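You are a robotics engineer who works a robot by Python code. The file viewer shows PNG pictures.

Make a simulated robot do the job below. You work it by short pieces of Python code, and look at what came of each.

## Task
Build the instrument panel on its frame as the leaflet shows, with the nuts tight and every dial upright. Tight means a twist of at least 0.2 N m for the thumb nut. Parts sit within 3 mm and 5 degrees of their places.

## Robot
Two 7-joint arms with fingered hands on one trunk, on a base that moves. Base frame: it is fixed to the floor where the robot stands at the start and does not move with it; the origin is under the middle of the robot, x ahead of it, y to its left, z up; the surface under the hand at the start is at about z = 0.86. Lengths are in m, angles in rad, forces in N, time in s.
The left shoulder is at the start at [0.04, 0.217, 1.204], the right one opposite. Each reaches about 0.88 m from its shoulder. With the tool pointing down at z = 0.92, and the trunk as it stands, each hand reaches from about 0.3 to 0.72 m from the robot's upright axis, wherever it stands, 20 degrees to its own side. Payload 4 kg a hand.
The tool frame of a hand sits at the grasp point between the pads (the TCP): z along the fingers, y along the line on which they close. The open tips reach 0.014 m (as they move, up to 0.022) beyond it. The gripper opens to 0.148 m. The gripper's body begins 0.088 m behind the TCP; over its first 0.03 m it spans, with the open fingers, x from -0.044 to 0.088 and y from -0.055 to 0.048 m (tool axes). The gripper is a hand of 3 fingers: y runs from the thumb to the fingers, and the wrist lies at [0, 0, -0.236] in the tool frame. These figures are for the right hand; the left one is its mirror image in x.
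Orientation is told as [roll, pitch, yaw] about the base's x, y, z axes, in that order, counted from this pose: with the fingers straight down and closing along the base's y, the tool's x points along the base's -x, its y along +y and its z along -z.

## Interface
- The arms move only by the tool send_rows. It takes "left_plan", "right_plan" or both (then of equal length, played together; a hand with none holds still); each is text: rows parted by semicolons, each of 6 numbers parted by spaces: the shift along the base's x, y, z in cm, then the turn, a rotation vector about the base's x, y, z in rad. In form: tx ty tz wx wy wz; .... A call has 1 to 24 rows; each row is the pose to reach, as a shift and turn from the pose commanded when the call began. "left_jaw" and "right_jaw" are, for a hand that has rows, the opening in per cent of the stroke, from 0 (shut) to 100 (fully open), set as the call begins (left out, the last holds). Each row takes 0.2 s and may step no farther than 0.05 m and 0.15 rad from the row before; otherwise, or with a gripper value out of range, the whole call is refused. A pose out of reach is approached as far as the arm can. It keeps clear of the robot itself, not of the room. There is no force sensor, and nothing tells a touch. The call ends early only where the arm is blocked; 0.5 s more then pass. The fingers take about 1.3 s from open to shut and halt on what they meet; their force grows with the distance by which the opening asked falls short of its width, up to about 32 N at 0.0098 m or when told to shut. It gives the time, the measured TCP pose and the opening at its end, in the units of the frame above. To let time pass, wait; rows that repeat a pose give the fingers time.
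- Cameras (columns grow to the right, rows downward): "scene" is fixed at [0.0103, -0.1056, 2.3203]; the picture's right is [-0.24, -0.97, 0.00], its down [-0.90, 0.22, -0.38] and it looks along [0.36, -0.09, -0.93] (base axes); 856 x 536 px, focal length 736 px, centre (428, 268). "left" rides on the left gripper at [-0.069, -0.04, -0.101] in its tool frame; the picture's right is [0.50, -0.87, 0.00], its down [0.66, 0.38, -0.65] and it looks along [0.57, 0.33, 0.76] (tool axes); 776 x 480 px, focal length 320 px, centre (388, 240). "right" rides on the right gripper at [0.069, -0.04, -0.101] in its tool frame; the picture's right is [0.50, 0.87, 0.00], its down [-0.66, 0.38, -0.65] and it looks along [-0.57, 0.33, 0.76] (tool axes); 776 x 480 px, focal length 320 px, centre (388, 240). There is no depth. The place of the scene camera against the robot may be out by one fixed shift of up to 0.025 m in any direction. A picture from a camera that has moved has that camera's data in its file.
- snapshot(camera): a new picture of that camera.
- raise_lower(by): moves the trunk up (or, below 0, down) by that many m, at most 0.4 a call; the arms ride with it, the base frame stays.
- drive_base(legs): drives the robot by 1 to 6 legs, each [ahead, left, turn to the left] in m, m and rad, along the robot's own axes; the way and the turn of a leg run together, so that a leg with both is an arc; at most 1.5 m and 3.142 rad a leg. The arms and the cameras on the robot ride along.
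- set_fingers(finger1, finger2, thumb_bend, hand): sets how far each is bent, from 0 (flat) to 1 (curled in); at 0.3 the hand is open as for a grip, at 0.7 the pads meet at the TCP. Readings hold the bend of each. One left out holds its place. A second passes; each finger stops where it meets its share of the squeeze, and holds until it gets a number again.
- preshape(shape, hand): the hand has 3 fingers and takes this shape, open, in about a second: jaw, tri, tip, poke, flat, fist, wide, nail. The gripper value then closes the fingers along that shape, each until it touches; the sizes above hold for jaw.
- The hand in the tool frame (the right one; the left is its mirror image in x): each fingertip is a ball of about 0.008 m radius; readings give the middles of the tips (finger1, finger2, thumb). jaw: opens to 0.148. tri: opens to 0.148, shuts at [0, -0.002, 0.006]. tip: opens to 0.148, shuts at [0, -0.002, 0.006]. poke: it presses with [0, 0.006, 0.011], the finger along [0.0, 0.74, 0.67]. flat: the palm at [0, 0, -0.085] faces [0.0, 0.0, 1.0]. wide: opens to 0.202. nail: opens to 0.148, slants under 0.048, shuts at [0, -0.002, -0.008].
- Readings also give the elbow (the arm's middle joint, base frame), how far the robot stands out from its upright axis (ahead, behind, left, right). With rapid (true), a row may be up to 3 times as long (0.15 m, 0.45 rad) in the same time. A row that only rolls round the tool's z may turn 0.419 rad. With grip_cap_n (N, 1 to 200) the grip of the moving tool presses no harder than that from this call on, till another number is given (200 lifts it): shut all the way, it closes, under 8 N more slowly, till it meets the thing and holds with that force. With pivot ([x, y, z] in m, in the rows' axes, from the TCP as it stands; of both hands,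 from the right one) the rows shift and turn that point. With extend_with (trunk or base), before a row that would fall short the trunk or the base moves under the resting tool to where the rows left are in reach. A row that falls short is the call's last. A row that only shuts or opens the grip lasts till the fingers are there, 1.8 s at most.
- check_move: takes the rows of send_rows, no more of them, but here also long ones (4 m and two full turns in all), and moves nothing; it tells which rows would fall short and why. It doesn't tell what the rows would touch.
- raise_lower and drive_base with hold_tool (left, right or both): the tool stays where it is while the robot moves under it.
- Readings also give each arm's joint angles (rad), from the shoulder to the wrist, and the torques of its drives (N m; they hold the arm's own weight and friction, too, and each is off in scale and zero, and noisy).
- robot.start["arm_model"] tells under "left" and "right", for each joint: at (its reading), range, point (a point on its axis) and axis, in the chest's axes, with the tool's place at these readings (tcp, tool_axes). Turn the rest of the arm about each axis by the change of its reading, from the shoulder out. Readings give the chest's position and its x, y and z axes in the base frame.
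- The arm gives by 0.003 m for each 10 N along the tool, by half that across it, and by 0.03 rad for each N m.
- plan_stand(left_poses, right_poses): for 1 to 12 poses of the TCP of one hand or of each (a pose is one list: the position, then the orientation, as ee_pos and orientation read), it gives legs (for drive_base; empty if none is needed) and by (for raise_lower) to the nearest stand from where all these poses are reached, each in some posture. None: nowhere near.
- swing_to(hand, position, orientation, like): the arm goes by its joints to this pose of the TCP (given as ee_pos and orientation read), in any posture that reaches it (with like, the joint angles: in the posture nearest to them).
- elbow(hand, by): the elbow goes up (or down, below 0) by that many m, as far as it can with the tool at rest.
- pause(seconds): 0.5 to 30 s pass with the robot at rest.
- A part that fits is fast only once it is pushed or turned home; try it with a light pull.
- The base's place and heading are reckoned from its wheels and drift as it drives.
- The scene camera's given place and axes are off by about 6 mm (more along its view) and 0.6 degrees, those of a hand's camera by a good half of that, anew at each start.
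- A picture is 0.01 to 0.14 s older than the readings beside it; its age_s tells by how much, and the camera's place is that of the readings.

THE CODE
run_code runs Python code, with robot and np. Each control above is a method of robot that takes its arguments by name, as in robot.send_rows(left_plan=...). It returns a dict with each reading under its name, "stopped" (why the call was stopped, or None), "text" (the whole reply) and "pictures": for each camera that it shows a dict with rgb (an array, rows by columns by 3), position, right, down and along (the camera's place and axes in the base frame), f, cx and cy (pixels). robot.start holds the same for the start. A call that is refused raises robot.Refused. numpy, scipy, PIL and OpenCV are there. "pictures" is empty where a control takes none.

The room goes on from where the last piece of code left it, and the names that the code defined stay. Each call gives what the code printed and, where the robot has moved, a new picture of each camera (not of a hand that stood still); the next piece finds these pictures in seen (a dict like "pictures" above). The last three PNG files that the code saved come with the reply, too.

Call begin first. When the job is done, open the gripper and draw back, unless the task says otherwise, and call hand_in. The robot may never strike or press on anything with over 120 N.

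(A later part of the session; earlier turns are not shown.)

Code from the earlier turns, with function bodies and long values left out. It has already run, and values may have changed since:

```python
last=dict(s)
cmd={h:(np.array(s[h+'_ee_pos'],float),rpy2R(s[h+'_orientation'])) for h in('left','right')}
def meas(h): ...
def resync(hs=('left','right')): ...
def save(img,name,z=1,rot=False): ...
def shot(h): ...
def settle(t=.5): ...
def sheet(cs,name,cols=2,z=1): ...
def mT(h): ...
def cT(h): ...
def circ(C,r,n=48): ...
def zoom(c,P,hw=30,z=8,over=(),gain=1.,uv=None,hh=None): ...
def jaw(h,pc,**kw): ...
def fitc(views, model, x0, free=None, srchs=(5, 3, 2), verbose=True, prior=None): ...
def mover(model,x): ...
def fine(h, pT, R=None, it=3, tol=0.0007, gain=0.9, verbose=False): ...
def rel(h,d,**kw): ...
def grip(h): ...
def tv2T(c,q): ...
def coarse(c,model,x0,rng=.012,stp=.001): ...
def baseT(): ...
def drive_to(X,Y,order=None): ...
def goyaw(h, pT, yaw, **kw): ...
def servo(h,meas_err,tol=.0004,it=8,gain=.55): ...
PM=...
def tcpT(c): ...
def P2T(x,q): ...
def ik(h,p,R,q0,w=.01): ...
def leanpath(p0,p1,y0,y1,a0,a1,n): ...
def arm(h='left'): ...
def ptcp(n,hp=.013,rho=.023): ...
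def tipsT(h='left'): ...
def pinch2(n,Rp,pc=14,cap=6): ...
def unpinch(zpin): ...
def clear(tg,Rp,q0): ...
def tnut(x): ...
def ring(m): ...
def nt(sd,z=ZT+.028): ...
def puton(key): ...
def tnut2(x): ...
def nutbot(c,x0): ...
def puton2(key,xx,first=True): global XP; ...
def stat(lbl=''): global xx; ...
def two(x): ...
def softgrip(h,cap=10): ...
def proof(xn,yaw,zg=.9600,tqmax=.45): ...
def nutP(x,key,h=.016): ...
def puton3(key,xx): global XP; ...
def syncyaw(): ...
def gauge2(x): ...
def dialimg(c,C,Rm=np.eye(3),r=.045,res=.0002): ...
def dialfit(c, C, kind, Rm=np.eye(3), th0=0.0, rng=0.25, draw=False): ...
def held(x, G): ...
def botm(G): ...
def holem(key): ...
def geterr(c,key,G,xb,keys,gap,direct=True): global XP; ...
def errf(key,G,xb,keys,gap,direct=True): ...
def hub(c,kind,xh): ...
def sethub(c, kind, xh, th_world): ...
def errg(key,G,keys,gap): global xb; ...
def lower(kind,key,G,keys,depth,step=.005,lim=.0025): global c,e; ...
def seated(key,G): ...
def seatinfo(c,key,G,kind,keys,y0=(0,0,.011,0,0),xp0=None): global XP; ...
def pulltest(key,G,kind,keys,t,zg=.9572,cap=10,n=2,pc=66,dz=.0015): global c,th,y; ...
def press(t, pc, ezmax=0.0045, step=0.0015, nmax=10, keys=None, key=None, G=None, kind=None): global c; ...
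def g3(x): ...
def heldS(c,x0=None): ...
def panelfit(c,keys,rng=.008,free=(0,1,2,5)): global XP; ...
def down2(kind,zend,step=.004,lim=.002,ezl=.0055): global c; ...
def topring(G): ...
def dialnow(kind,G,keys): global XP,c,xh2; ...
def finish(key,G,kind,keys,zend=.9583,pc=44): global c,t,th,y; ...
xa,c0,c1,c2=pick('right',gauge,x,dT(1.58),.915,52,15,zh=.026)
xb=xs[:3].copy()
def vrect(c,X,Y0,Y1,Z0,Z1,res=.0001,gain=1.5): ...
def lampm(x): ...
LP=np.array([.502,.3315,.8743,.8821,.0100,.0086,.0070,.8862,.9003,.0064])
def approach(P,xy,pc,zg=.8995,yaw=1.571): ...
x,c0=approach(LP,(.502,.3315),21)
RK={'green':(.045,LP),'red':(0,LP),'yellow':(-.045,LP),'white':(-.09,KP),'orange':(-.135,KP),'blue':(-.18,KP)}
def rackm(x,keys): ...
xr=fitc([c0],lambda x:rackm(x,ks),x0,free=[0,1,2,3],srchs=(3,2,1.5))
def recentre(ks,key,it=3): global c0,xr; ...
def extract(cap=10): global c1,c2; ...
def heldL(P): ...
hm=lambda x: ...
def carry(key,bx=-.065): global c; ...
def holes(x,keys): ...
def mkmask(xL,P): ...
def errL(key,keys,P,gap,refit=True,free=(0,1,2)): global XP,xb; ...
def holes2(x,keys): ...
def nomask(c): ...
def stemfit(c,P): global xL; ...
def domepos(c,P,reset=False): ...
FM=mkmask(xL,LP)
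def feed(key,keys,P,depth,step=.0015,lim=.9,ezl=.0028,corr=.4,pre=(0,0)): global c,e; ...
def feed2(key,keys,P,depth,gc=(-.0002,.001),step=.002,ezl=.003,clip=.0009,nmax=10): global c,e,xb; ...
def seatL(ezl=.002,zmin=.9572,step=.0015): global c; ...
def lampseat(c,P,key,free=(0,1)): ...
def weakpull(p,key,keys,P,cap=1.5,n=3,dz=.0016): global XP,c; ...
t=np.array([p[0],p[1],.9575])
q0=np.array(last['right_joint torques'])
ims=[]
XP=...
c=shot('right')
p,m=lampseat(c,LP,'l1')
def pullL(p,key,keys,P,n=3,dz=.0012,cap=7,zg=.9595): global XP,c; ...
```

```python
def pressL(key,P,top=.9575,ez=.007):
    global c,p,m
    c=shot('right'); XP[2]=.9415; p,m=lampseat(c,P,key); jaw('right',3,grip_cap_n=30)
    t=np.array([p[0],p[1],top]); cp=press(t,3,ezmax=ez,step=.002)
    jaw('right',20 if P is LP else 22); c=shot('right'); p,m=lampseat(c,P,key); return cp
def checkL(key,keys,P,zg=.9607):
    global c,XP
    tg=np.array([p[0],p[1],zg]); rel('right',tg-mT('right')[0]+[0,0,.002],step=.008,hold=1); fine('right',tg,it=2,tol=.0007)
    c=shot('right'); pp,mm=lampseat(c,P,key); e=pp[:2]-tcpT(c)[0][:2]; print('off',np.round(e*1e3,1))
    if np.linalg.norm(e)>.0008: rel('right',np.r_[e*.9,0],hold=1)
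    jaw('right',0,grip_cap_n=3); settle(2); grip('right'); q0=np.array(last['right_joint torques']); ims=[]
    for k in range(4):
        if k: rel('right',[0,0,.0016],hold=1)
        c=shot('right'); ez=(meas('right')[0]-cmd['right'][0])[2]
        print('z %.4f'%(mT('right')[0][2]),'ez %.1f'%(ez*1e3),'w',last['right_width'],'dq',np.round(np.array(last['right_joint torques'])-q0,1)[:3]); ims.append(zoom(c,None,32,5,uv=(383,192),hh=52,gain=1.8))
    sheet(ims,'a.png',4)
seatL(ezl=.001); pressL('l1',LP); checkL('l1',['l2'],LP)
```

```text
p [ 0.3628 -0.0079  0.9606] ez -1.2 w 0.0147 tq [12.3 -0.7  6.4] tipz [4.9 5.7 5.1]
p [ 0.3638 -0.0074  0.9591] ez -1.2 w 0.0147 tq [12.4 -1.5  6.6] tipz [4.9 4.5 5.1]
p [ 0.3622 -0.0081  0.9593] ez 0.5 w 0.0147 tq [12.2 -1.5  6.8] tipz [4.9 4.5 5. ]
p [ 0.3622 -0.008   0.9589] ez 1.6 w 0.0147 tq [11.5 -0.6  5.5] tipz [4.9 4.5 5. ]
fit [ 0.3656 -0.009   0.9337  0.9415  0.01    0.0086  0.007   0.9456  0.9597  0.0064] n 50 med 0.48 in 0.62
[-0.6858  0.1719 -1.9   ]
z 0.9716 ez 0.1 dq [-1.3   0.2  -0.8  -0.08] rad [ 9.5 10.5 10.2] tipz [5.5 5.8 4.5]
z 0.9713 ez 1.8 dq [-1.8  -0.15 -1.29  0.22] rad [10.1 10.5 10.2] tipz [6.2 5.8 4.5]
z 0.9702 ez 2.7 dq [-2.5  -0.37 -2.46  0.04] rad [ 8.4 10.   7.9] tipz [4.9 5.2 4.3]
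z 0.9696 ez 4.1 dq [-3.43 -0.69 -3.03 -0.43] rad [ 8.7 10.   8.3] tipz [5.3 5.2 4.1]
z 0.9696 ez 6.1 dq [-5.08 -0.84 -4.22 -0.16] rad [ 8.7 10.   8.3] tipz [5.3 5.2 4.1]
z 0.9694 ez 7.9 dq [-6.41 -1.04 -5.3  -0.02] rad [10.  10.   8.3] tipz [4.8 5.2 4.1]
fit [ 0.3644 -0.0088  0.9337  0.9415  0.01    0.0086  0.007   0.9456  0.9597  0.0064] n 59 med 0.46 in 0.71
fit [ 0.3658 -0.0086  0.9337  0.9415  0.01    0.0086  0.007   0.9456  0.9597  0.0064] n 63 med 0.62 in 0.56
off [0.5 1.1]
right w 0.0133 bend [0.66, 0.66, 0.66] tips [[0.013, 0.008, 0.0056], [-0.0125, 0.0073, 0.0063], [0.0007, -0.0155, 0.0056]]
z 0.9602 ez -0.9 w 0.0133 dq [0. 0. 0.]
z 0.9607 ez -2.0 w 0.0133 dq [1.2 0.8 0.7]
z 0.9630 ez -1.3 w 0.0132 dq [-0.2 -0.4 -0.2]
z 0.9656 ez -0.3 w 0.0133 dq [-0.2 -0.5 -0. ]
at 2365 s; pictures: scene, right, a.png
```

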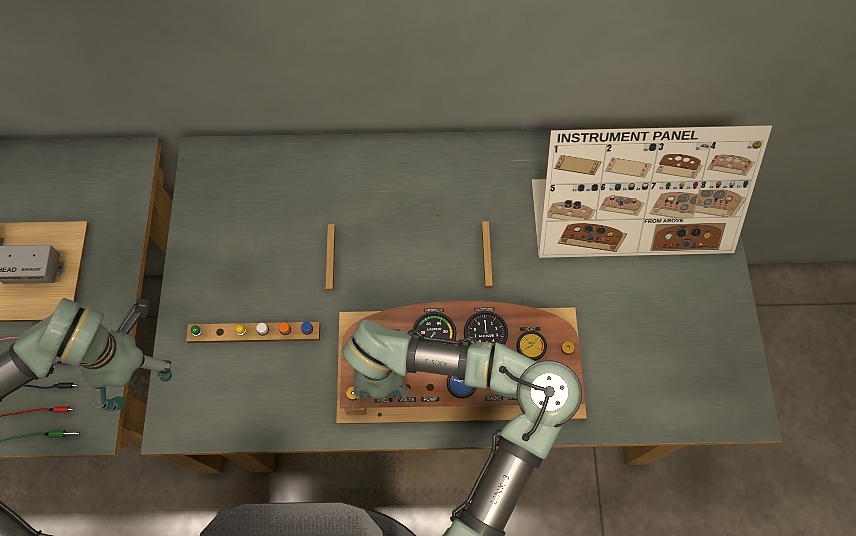

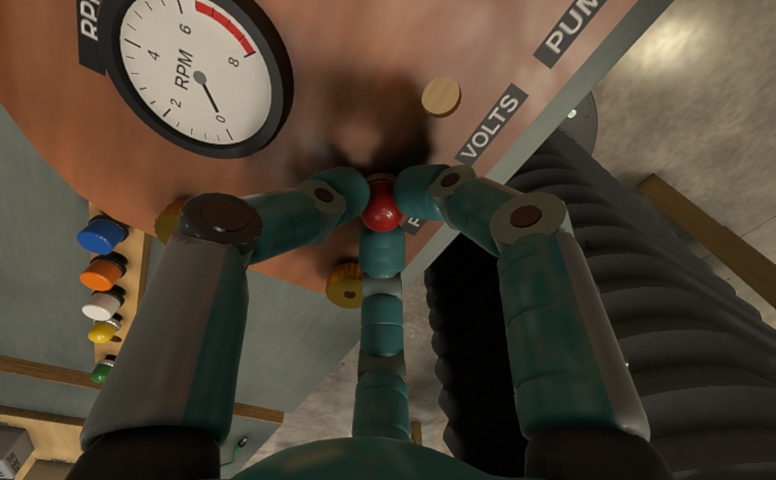

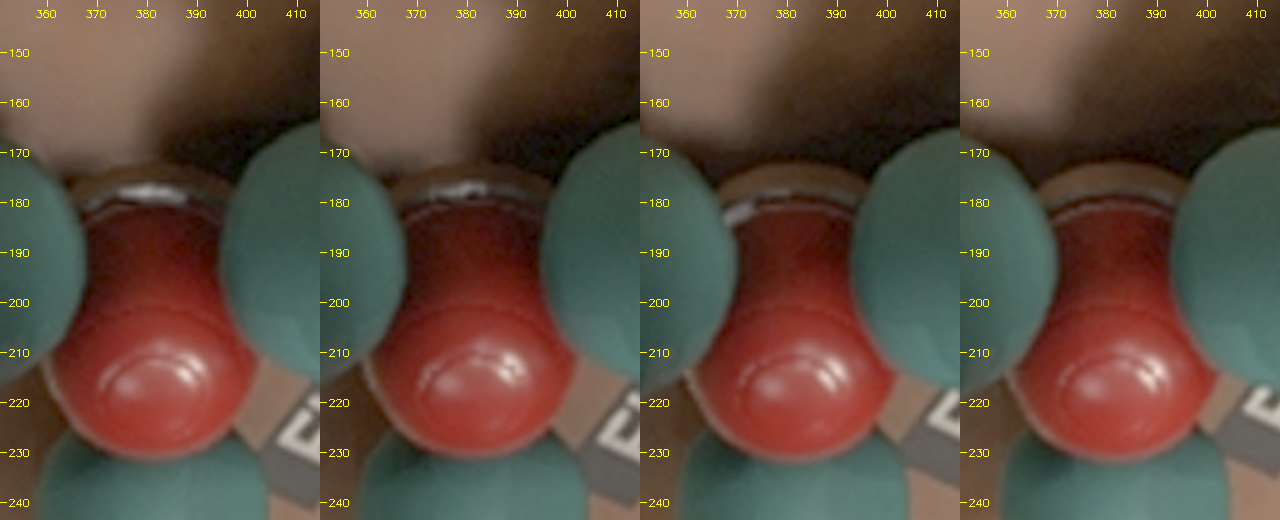

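```python
jaw('right',0,grip_cap_n=6); seatL(ezl=.001); pressL('l1',LP)
sheet([zoom(c,None,50,5,mover(m,p),uv=(383,172),gain=1.6)],'b.png',1)
def torack(key,pc):
    global xr,x,c0
    rel('right',[0,0,1.02-cT('right')[2]],step=.025)
    b=baseT(); goyaw('right',[b[0]+.46,b[1]-.15,1.02],1.571,step=.03,jaw=pc,grip_cap_n=30)
    P=RK[key][1]; xy=np.array([.502,.3315+RK[key][0]]); drive_to(-.02,xy[1]+.13); resync(); syncyaw()
    x,c0=approach(P,xy,pc); xr=np.array([x[0],x[1]-RK[key][0],0,0,1.])
torack('yellow',21); recentre(None,'yellow')
```

```text
p [ 0.3655 -0.007   0.9622] ez -2.2 w 0.0127 tq [12.7 -0.6  6.8] tipz [5.2 5.  5.3]
p [ 0.3663 -0.008   0.9621] ez -0.8 w 0.0122 tq [12.8 -1.5  6.8] tipz [4.1 5.  5.3]
p [ 0.3667 -0.0083  0.9606] ez -0.8 w 0.0122 tq [12.7 -0.5  6.8] tipz [4.1 5.  5.3]
p [ 0.3647 -0.0079  0.9588] ez -1.1 w 0.0122 tq [12.8 -1.4  6.6] tipz [4.1 5.  5.3]
p [ 0.3645 -0.0078  0.9586] ez 0.2 w 0.0122 tq [12.3 -1.8  6.5] tipz [5.1 5.  5.3]
p [ 0.3643 -0.0079  0.9584] ez 1.5 w 0.0128 tq [11.2 -1.9  5.7] tipz [5.1 5.  5.3]
fit [ 0.3656 -0.0094  0.9337  0.9415  0.01    0.0086  0.007   0.9456  0.9597  0.0064] n 56 med 0.22 in 0.80
[ 0.5581 -0.6906  0.7   ]
z 0.9739 ez 0.5 dq [-1.35 -0.57 -0.93 -0.14] rad [10.8  9.8 10.5] tipz [6.  6.  5.9]
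z 0.9727 ez 1.3 dq [-1.97  0.14 -1.58  0.14] rad [10.8  9.1 10.5] tipz [6.  5.3 5.9]
z 0.9732 ez 3.8 dq [-2.86  0.57 -3.33  0.02] rad [10.8  9.2 10.5] tipz [6.  4.9 5.9]
z 0.9731 ez 5.7 dq [-4.55 -0.08 -4.52  0.03] rad [10.8  9.2 10.5] tipz [6.  4.9 5.9]
z 0.9731 ez 7.7 dq [-4.97 -0.38 -5.36  0.09] rad [10.8  8.2 10.5] tipz [6.  4.9 5.9]
fit [ 0.3659 -0.0079  0.9337  0.9415  0.01    0.0086  0.007   0.9456  0.9597  0.0064] n 55 med 0.43 in 0.71
base [0.0697, 0.4088, -0.228] T [-0.024  0.414] -0.06343772898276925
fit [0.5015 0.2873 0.8743 0.8821 0.01   0.0086 0.007  0.8862 0.9003 0.0064] n 83 med 0.39 in 0.67
fit [0.5017 0.2884 0.8743 0.8821 0.01   0.0086 0.007  0.8862 0.9003 0.0064] n 76 med 0.39 in 0.70
fine [-0.8146 -0.1093 -1.6   ]
fit [0.5023 0.2869 0.8743 0.8821 0.01   0.0086 0.007  0.8862 0.9003 0.0064] n 78 med 0.55 in 0.59
rel [ 1.5 -1.3] z 0.8979
e [ 1.7 -1. ] [81.    0.58  0.6 ]
e [-0.   1.2] [74.    0.78  0.43]
e [-0.3  0.8] [73.    0.8   0.45]
at 2392 s; pictures: scene, right, left, b.png, a.png
```

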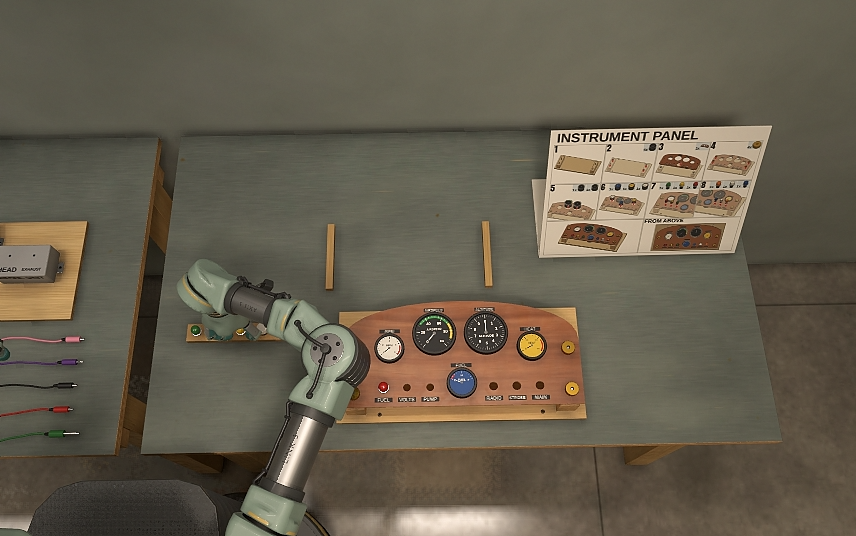

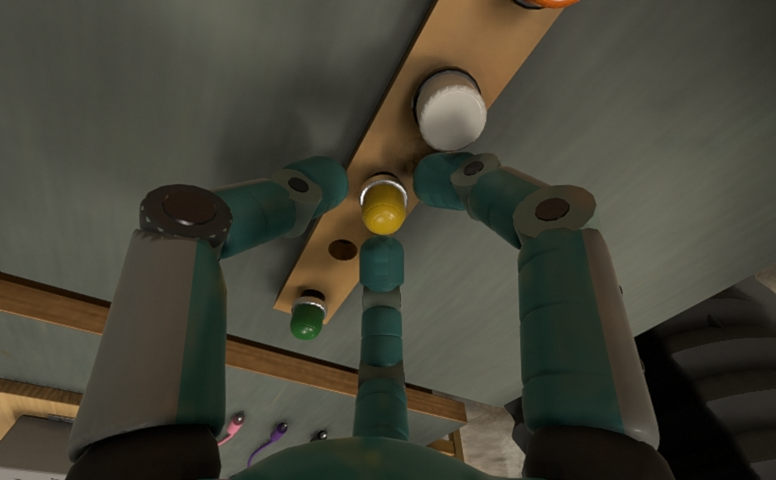

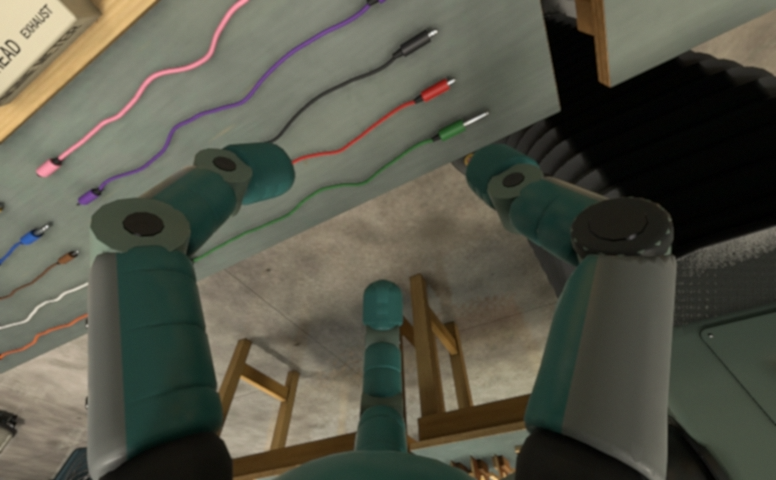

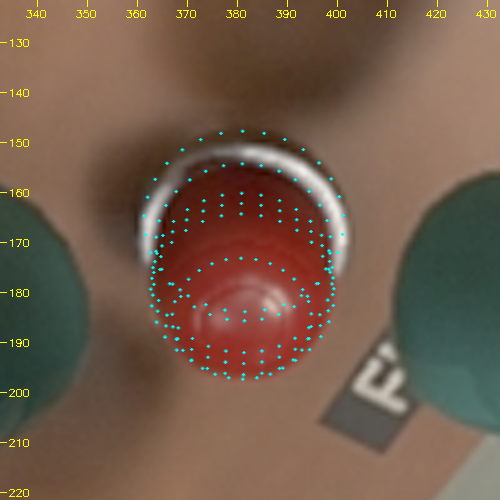

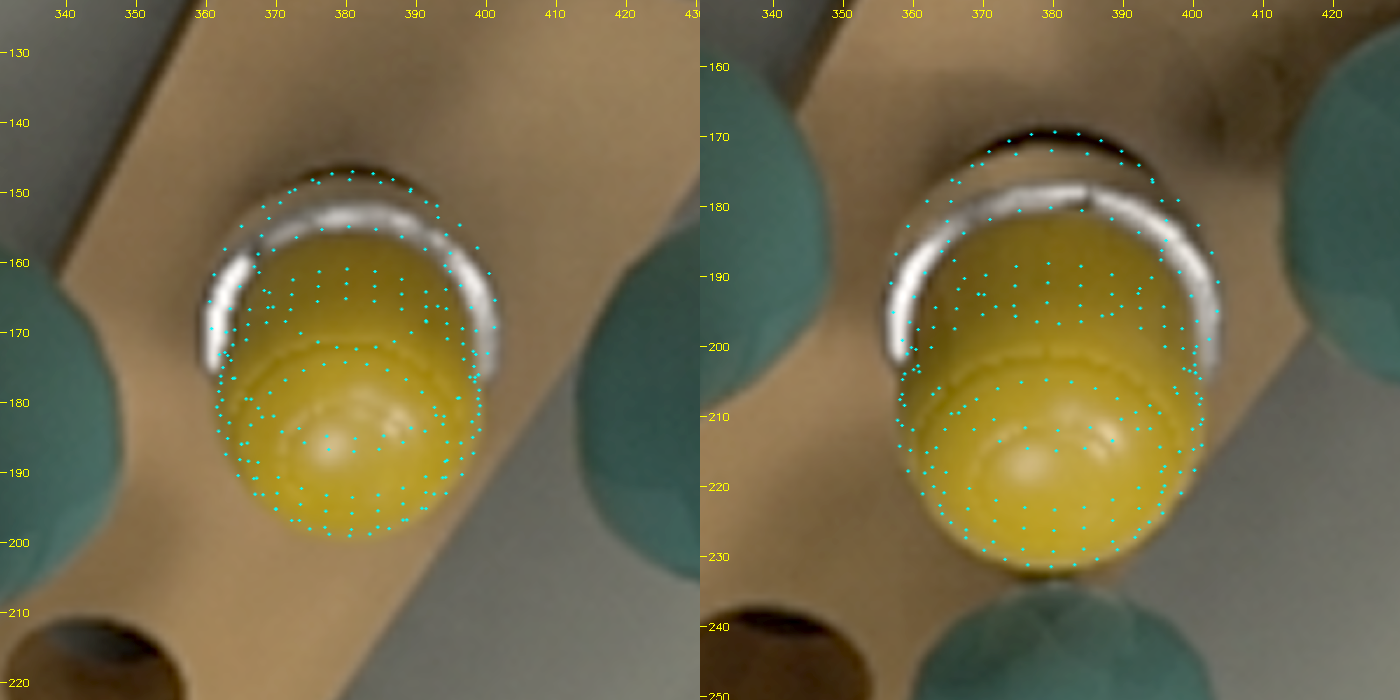

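```python
print(mT('right')[0]); extract(cap=8)
zf=.8821-tcpT(c1)[0][2]; print(zf)
xL=fitc([nomask(c2)],heldL(LP),[0,.0005,zf,.0197,.0065,0,0],free=[0,1,3],srchs=(3,2,1.5))
```

```text
[0.5029 0.289  0.8991]
right w 0.0132 bend [0.66, 0.67, 0.66] tips [[0.0127, 0.0076, 0.0056], [-0.0119, 0.0067, 0.0054], [0.0004, -0.0135, 0.0063]]
ez -0.4 0.0132 [15.6 -0.8  7.3]
ez -1.0 0.0132 [15.6 -0.1  7.2]
ez 0.1 0.0134 [15.6 -0.9  7.3]
ez 0.1 0.0134 [15.6 -0.1  7.3]
right w 0.0133 bend [0.66, 0.67, 0.66] tips [[0.0135, 0.0069, 0.006], [-0.0119, 0.0067, 0.0054], [-0.0003, -0.0139, 0.0048]]
-0.015800000000000036
fit [-0.0003  0.0006 -0.0158  0.0224  0.0065  0.      0.    ] n 72 med 0.41 in 0.62
at 2399 s; pictures: scene, right, a.png
```

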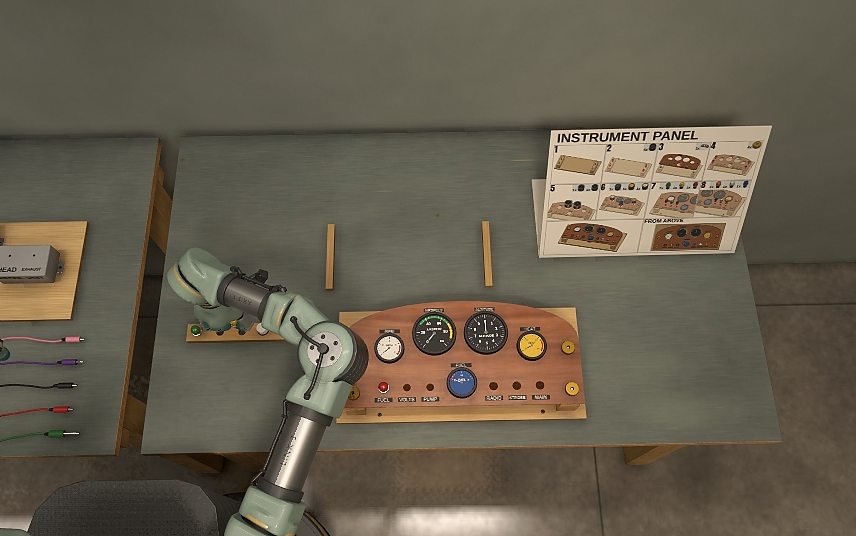

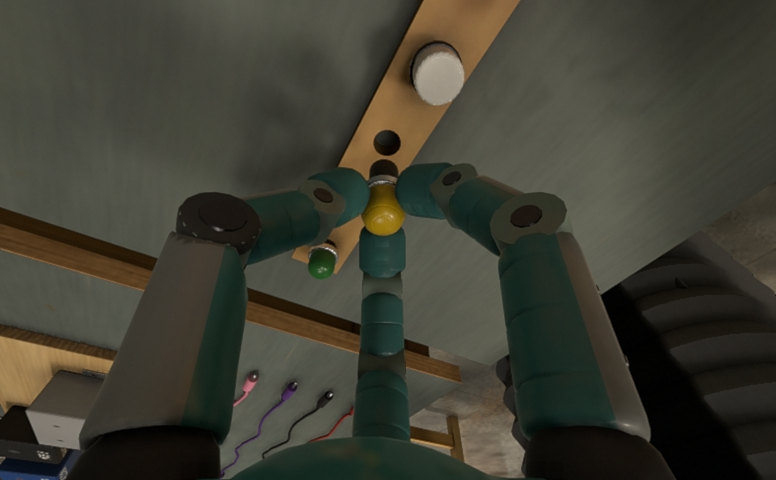

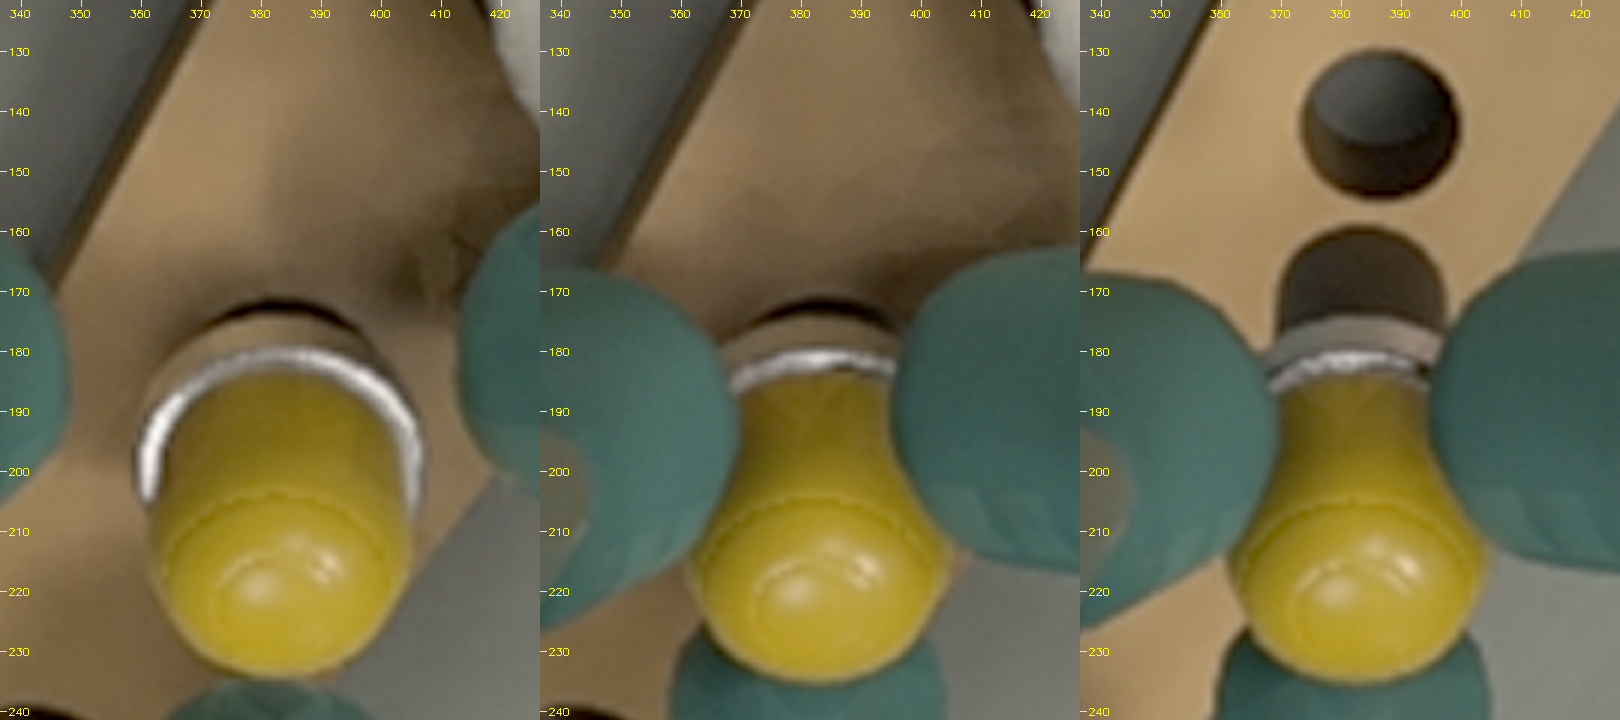

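```python
XP[:]=[0.3545,-0.1565,0.9415,0,0,0.003]
carry('l2')
xL[2]=-.0169; xL[3]=.0187; xL=fitc([nomask(c)],lambda x:heldL(LP)(x)[3:],xL,free=[0,1],srchs=(4,3,2,1.5)); FM=mkmask(xL,LP); c['fm']=FM
KE=['l2','l3']; XP=fitc([c],lambda x:holes(x,KE),coarse(c,lambda x:holes(x,KE),XP,.008),free=[0,1,2,5],srchs=(3,2,1.5))
save(zoom(c,None,70,7,mover(lambda x:holes(x,KE),XP)+[circ(tv2T(c,heldL(LP)(xL)[3][0]),xL[4])],uv=(405,125),hh=75,gain=1.3),'a.png')
```

```text
base [-0.0424, 0.118, -0.23] T [-0.0679  0.1054] -0.178029288008934
right w 0.0129 bend [0.67, 0.67, 0.66] tips [[0.0128, 0.0069, 0.0055], [-0.0117, 0.0056, 0.0062], [-0.0005, -0.0145, 0.0065]]
fit [-0.0012  0.0003 -0.0169  0.0187  0.0065  0.      0.    ] n 31 med 0.17 in 0.87
fit [ 0.3526 -0.1584  0.9407  0.      0.     -0.0019] n 130 med 0.22 in 0.98
at 2407 s; pictures: scene, right, left, a.png
```

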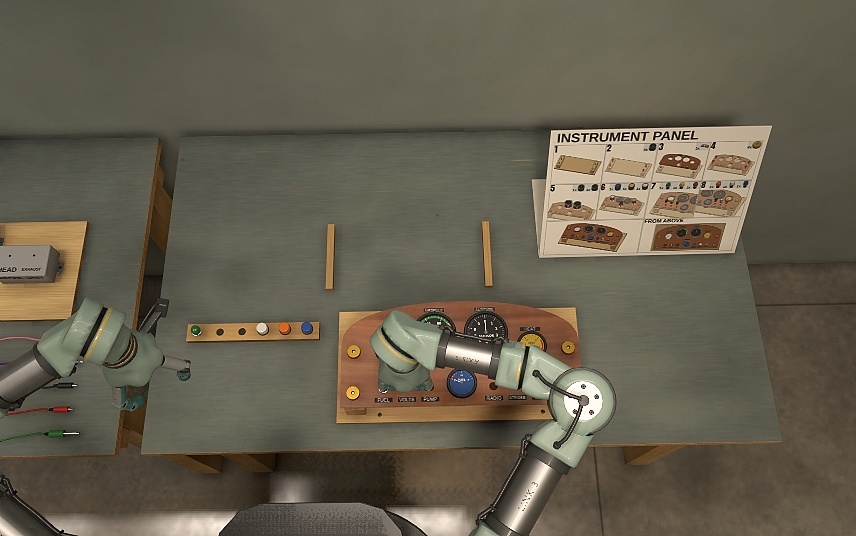

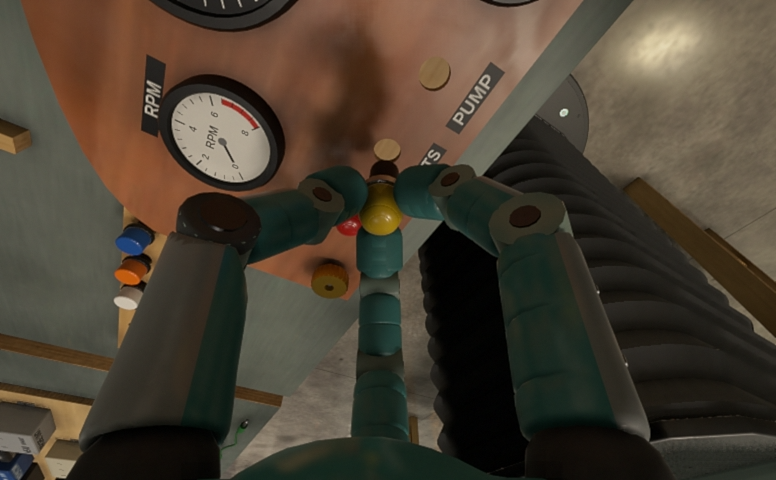

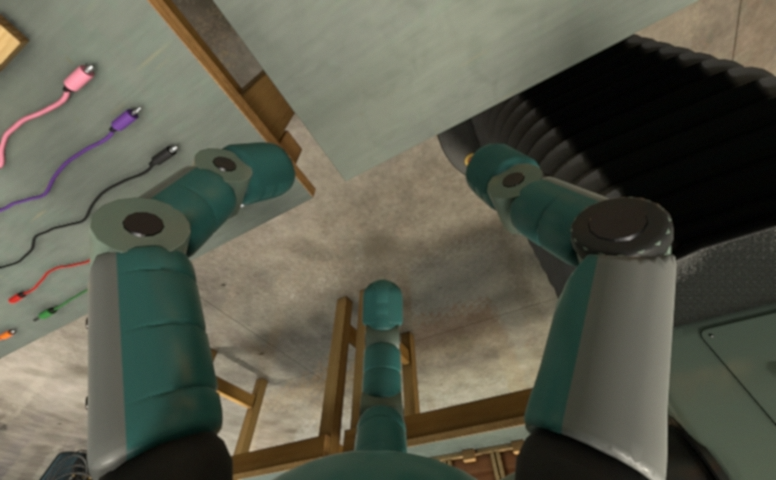

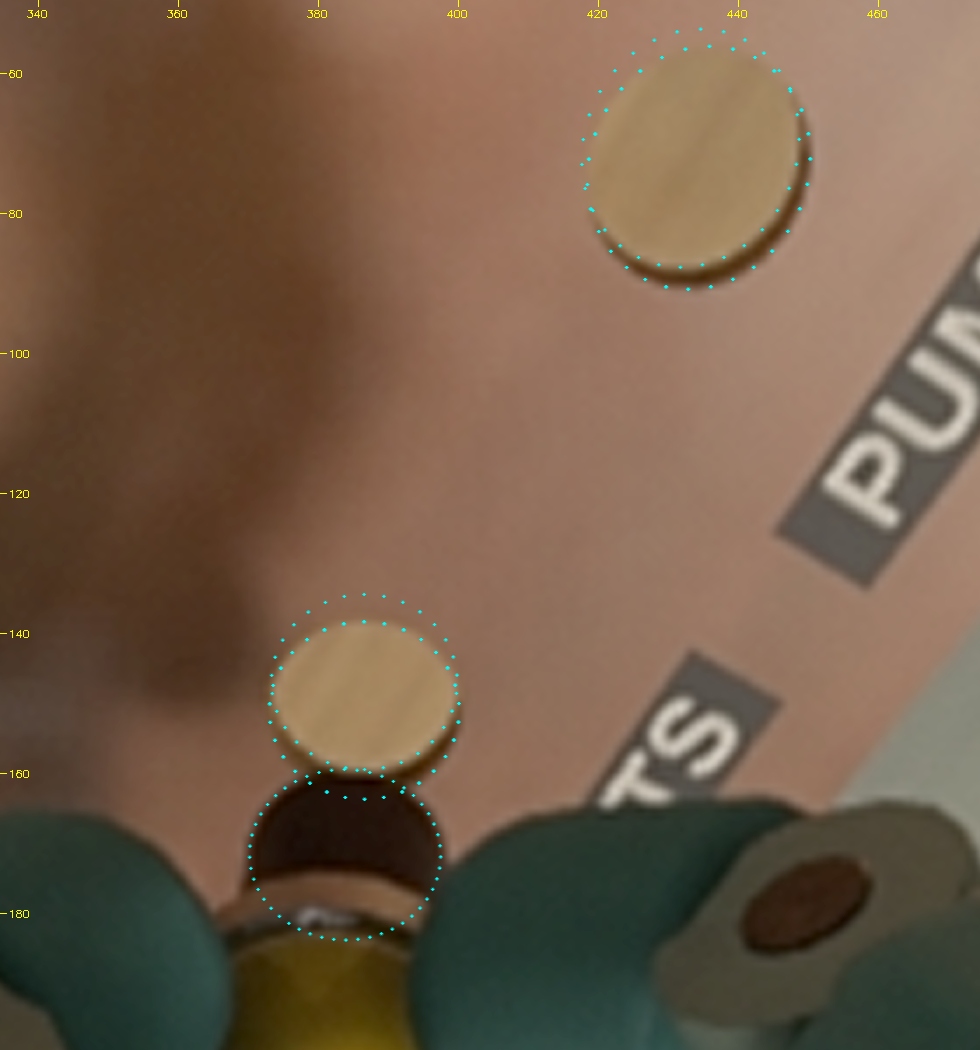

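```python
c,e=servo('right',errL('l2',KE,LP,.005,free=(0,1,2,5)),tol=.00035,it=7)
print(feed('l2',KE,LP,.004,step=.0016))
```

```text
hole [ 0.3636 -0.0544  0.9406] [130.     0.21   0.98] xb [ -1.22   0.35 -35.6 ]
  err mm [ -1.9    0.72 -20.07] z 1.0013
   hole [ 0.3629 -0.0536  0.9414] [105.     0.18   0.96] xb [ -1.45   0.51 -35.6 ]
  err mm [-0.26  0.77 -5.03] z 0.9870
   hole [ 0.3639 -0.0526  0.9409] [103.     0.17   0.95] xb [ -1.45   0.52 -35.6 ]
  err mm [-0.75  0.19 -0.66] z 0.9822
   hole [ 0.3639 -0.0526  0.941 ] [103.     0.19   0.91] xb [ -1.46   0.53 -35.6 ]
  err mm [-0.86  0.03 -0.43] z 0.9820
   hole [ 0.3655 -0.053   0.9419] [104.     0.18   0.95] xb [ -1.37   0.5  -35.6 ]
  err mm [-0.1   0.46 -0.4 ] z 0.9829
   hole [ 0.3656 -0.053   0.9421] [104.     0.16   0.96] xb [ -1.26   0.51 -35.6 ]
  err mm [-0.01  0.4  -0.24] z 0.9829
   hole [ 0.3634 -0.0516  0.9404] [104.     0.17   0.93] xb [ -1.24   0.47 -35.6 ]
  err mm [ 0.7   0.04 -0.1 ] z 0.9811
   hole [ 0.3631 -0.053   0.9413] [105.     0.2    0.97] xb [ -1.32   0.63 -35.6 ]
  end err mm [-0.07 -0.31 -0.87]
   hole [ 0.3631 -0.053   0.9414] [105.     0.17   0.95] xb [ -1.32   0.63 -35.6 ]
   hole [ 0.3642 -0.0526  0.9413] [103.     0.16   0.88] xb [ -1.32   0.63 -35.6 ]
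z 0.9807 e [-0.5 -0.8 -3.8] dome [-0.    0.12 -0.01] ez -0.6 w 0.0133 tq [12.5 -1.7  6.7]
   hole [ 0.3634 -0.053   0.9418] [103.     0.17   0.91] xb [ -1.32   0.63 -35.6 ]
z 0.9798 e [ 0.2 -0.3 -2.4] dome [ 0.08  0.23 -0.03] ez 0.1 w 0.0122 tq [12.5 -0.9  6.8]
   hole [ 0.3636 -0.0529  0.9417] [97.    0.18  0.86] xb [ -1.32   0.63 -35.6 ]
z 0.9777 e [ 0.6 -0.  -0.4] dome [-0.55  0.04 -0.33] ez -0.4 w 0.012 tq [13.  -0.9  6.6]
   hole [ 0.3635 -0.0529  0.9416] [92.    0.18  0.85] xb [ -1.32   0.63 -35.6 ]
z 0.9776 e [ 0.6  0.1 -0.3] dome [-0.32 -0.03 -0.15] ez 1.1 w 0.0113 tq [11.6 -2.   6. ]
False
at 2414 s; pictures: scene, right, a.png
```

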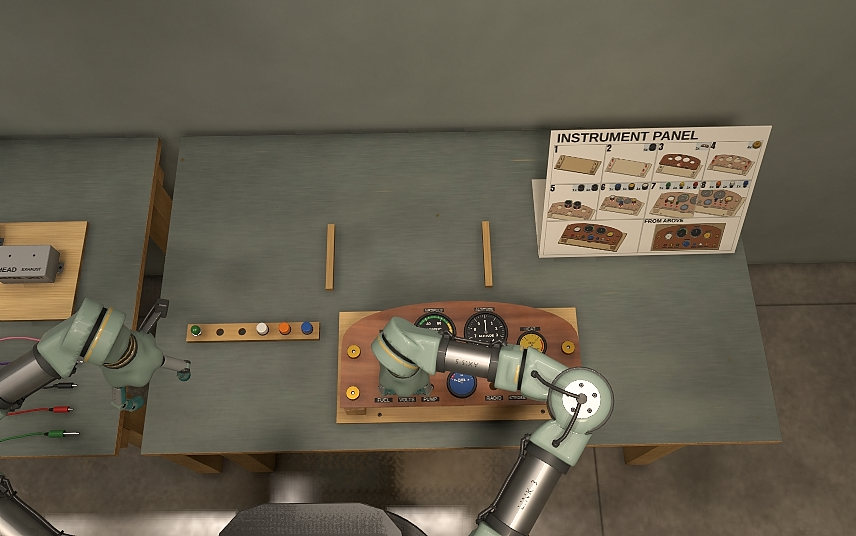

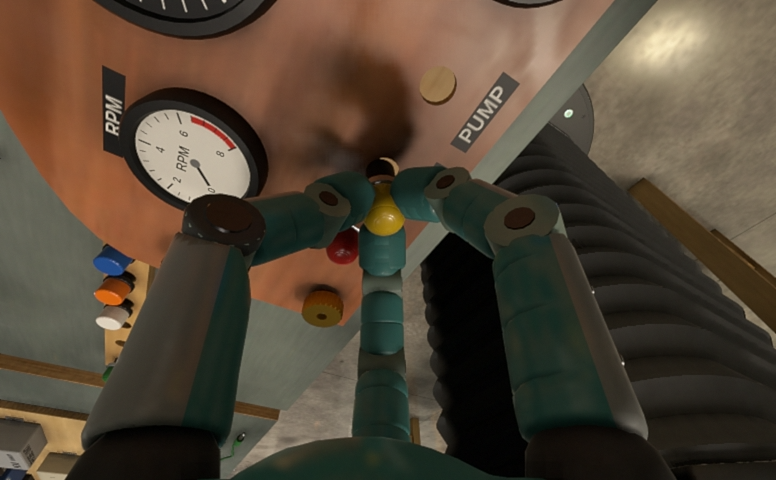

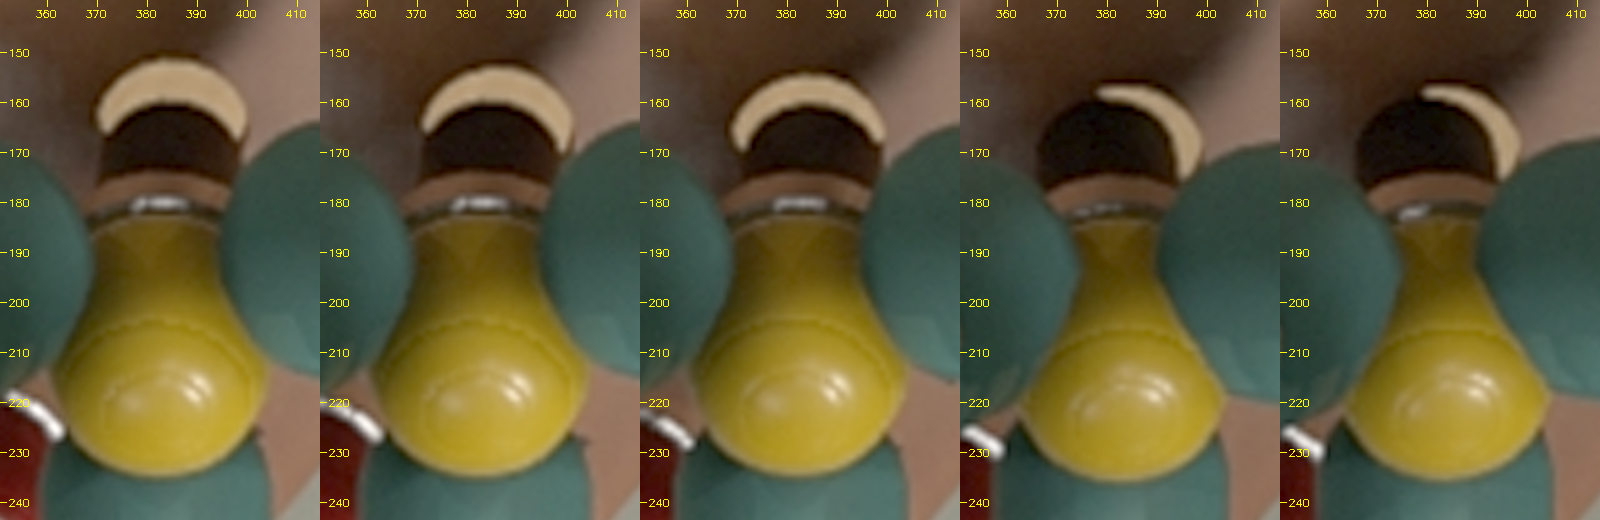

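```python
def reaim(key,keys,P,gap=.0025,bias=.0003):
    global c,e,xL,FM
    rel('right',[0,0,.0045],step=.002,hold=2); c=shot('right')
    m=lambda x:heldL(P)(x)[3:]; xL=fitc([nomask(c)],m,coarse(nomask(c),m,xL,.004,.0004),free=[0,1],srchs=(3,2,1.5)); FM=mkmask(xL,P)
    f=errL(key,keys,P,gap,free=(0,1,2)); b=np.array([-.866,-.5,0])*bias
    c,e=servo('right',lambda c:f(c)+b,tol=.00035,it=7)
    save(zoom(c,None,30,10,[circ(P2T(XP,[*PM[key][:2],0]),PM[key][2],24),circ(tv2T(c,xb),xL[4],24)],uv=(383,175),gain=2.0),'b.png')
reaim('l2',KE,LP)
print(feed('l2',KE,LP,.004,step=.0016,lim=1.5))
```

```text
fit [-0.0007 -0.003  -0.0169  0.0187  0.0065  0.      0.    ] n 32 med 0.18 in 0.91
   hole [ 0.3631 -0.0518  0.9422] [96.    0.2   0.92] xb [ -0.65  -2.97 -35.6 ]
  err mm [-4.15 -1.49 -0.47] z 0.9808
   hole [ 0.3638 -0.0531  0.941 ] [98.    0.14  0.89] xb [ -0.93  -2.89 -35.6 ]
  err mm [-0.55  0.85 -1.25] z 0.9804
   hole [ 0.3639 -0.0525  0.9409] [98.    0.23  0.98] xb [ -0.88  -2.9  -35.6 ]
  err mm [ 0.45  0.53 -0.08] z 0.9791
   hole [ 0.3639 -0.0525  0.9408] [101.     0.25   0.92] xb [ -0.92  -2.88 -35.6 ]
  err mm [ 0.19 -0.08 -0.08] z 0.9790
   hole [ 0.364  -0.0526  0.941 ] [100.     0.22   0.9 ] xb [ -0.92  -2.88 -35.6 ]
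   hole [ 0.365  -0.0523  0.9415] [102.     0.16   0.86] xb [ -0.92  -2.88 -35.6 ]
z 0.9795 e [ 0.3 -0.1 -2.4] dome [ 0. -0. -0.] ez 0.4 w 0.0112 tq [12.7 -1.4  6.8]
   hole [ 0.3649 -0.0525  0.942 ] [79.    0.32  0.99] xb [ -0.92  -2.88 -35.6 ]
z 0.9769 e [0.4 0.3 0.7] dome [0. 0. 0.] ez -0.6 w 0.0112 tq [12.4 -0.9  6.7]
   hole [ 0.3647 -0.053   0.9425] [77.    0.34  0.96] xb [ -0.92  -2.88 -35.6 ]
z 0.9751 e [0.3 0.4 3. ] dome [0.13 0.15 0.07] ez -0.8 w 0.0111 tq [12.3 -0.7  6.6]
   hole [ 0.3639 -0.0521  0.9431] [77.    0.33  1.  ] xb [ -0.92  -2.88 -35.6 ]
z 0.9740 e [-0.   0.4  4.7] dome [0.07 0.   0.05] ez -0.3 w 0.0112 tq [12.4 -0.6  6.5]
True
at 2419 s; pictures: scene, right, b.png, a.png
```

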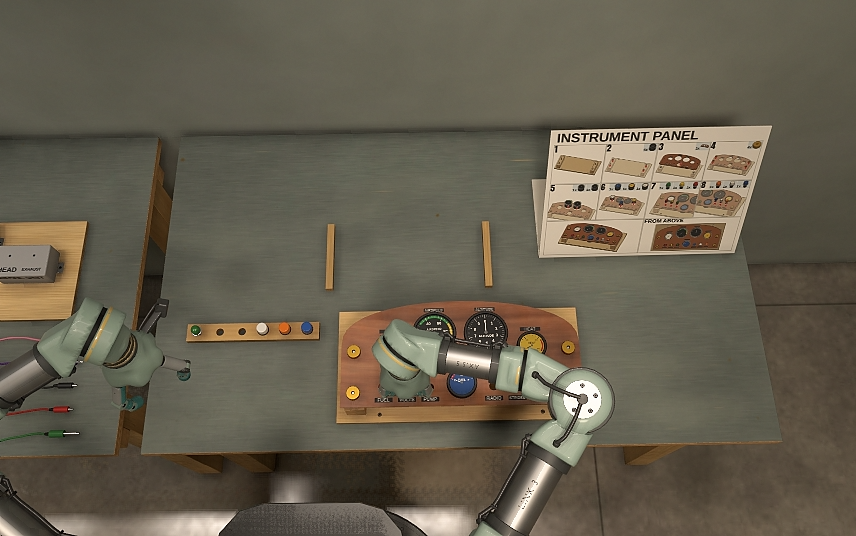

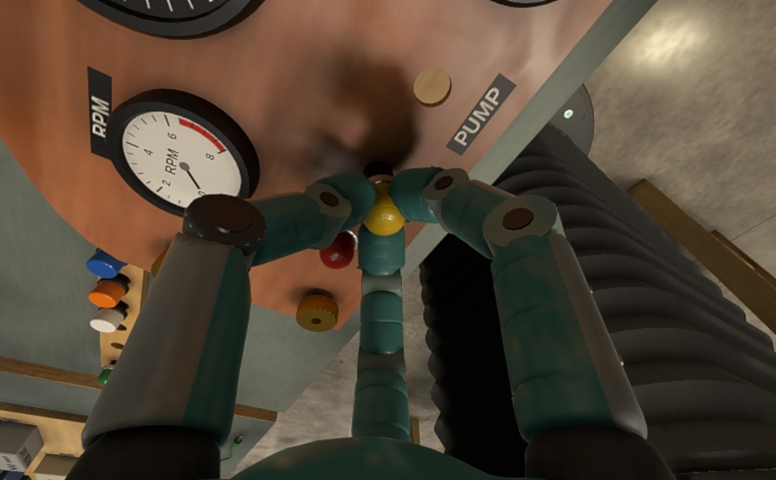

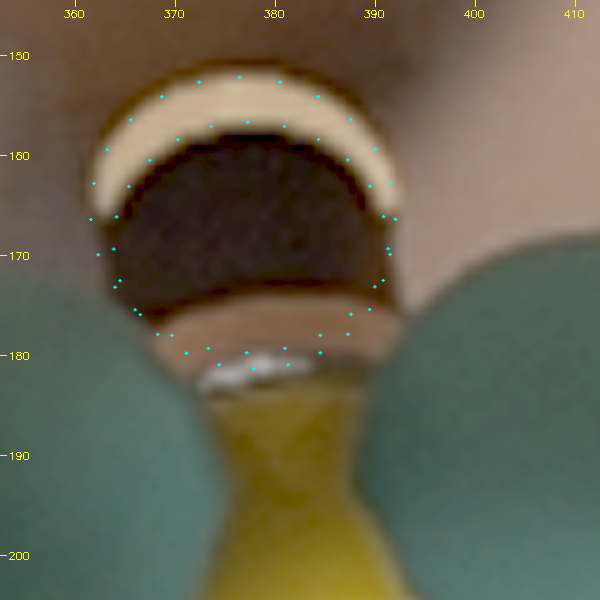

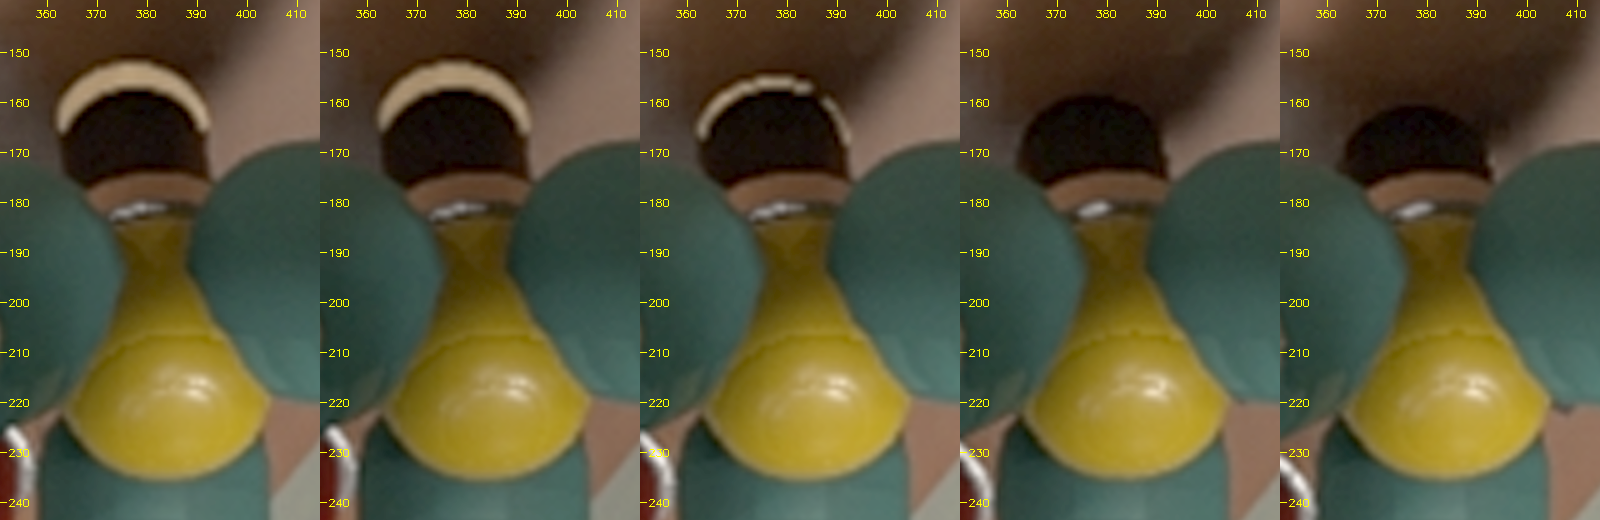

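```python
ok=feed2('l2',['l3'],LP,.012,gc=(-.0004,.0002),step=.0015); print(ok); import shutil; shutil.copy('a.png','b.png')
if ok:
    seatL(ezl=.0012); shutil.copy('a.png','c.png'); pressL('l2',LP)
    sheet([zoom(c,None,70,5,mover(m,p),uv=(373,182),gain=1.6)],'a.png',1)
```

```text
hole [ 0.3639 -0.0521  0.9432] [77.    0.32  1.  ] xb [ -0.4   0.2 -35.6]
   hole [ 0.3638 -0.0534  0.941 ] [77.    0.31  0.99] xb [ -0.4   0.2 -35.6]
z 0.9710 e [ 2.5 -0.3  5.6] ez -1.8 w 0.0112 tq [12.7 -1.6  6.7] tipz [5.1 5.7 4. ]
   hole [ 0.3652 -0.0531  0.9428] [77.    0.29  0.97] xb [ -0.4   0.2 -35.6]
z 0.9712 e [ 2.  -0.6  7.2] ez -0.1 w 0.0112 tq [12.7 -1.6  6.9] tipz [5.1 5.2 4. ]
   hole [ 0.3651 -0.0524  0.9434] [76.    0.32  0.99] xb [ -0.4   0.2 -35.6]
z 0.9703 e [ 1.3 -0.6  8.7] ez 0.5 w 0.0112 tq [12.8 -1.4  6.9] tipz [4.5 5.2 4. ]
   hole [ 0.3644 -0.0526  0.9423] [74.    0.33  1.  ] xb [ -0.4   0.2 -35.6]
z 0.9675 e [ 1.2 -0.5 10.4] ez -0.8 w 0.0115 tq [12.8 -0.4  6.6] tipz [4.5 5.2 4. ]
   hole [ 0.3639 -0.052   0.942 ] [75.    0.34  0.99] xb [ -0.4   0.2 -35.6]
z 0.9664 e [ 0.8 -0.4 11.2] ez -0.4 w 0.0115 tq [12.7 -1.1  6.6] tipz [4.5 5.2 4. ]
   hole [ 0.3652 -0.0523  0.943 ] [73.    0.32  1.  ] xb [ -0.4   0.2 -35.6]
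z 0.9667 e [ 0.5 -0.4 11.9] ez 0.7 w 0.0115 tq [12.8 -0.9  6.6] tipz [4.5 5.2 4. ]
True
p [ 0.3633 -0.0509  0.9635] ez -1.0 w 0.0115 tq [12.8 -0.3  6.7] tipz [4.5 5.2 4. ]
p [ 0.3636 -0.0519  0.963 ] ez -0.0 w 0.0115 tq [12.8 -1.   6.6] tipz [4.5 5.2 4. ]
p [ 0.3644 -0.0521  0.9617] ez 0.2 w 0.0115 tq [12.8 -0.2  6.8] tipz [4.5 5.2 4. ]
p [ 0.3628 -0.0522  0.9592] ez -0.8 w 0.0115 tq [12.9 -0.2  6.8] tipz [4.5 5.2 4. ]
p [ 0.3641 -0.0522  0.9578] ez -0.7 w 0.0115 tq [12.8 -0.3  6.6] tipz [4.5 5.2 4. ]
p [ 0.3635 -0.0522  0.9569] ez -0.1 w 0.0115 tq [12.3 -0.6  6.2] tipz [4.5 5.2 4. ]
fit [ 0.3628 -0.0521  0.9337  0.9415  0.01    0.0086  0.007   0.9456  0.9597  0.0064] n 61 med 0.38 in 0.62
[-0.5508 -0.1981  0.4   ]
z 0.9729 ez -0.4 dq [-0.08  0.01 -0.25  0.28] rad [10.7  9.7 10. ] tipz [6.3 6.2 6.2]
z 0.9715 ez 0.2 dq [-0.66 -0.4  -0.72  0.24] rad [10.7  9.7 10.2] tipz [6.3 6.2 5.1]
z 0.9712 ez 1.9 dq [-1.14 -0.61 -1.19  0.34] rad [10.7  9.7 10. ] tipz [6.3 6.2 6. ]
z 0.9711 ez 3.8 dq [-2.95  0.28 -2.73  0.52] rad [10.7  9.7 10. ] tipz [6.3 6.2 6. ]
z 0.9709 ez 5.6 dq [-4.19 -0.9  -3.62  0.58] rad [10.7  9.7 10. ] tipz [6.3 6.2 6. ]
z 0.9697 ez 6.4 dq [-5.35 -1.   -4.49  0.81] rad [10.4  9.7  9.7] tipz [4.7 5.1 4.5]
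z 0.9693 ez 8.0 dq [-6.25 -1.33 -5.28  0.89] rad [10.4  9.2  9.2] tipz [4.7 5.7 5.1]
fit [ 0.3636 -0.0515  0.9337  0.9415  0.01    0.0086  0.007   0.9456  0.9597  0.0064] n 63 med 0.71 in 0.49
at 2439 s; pictures: scene, right, b.png, c.png, a.png
```

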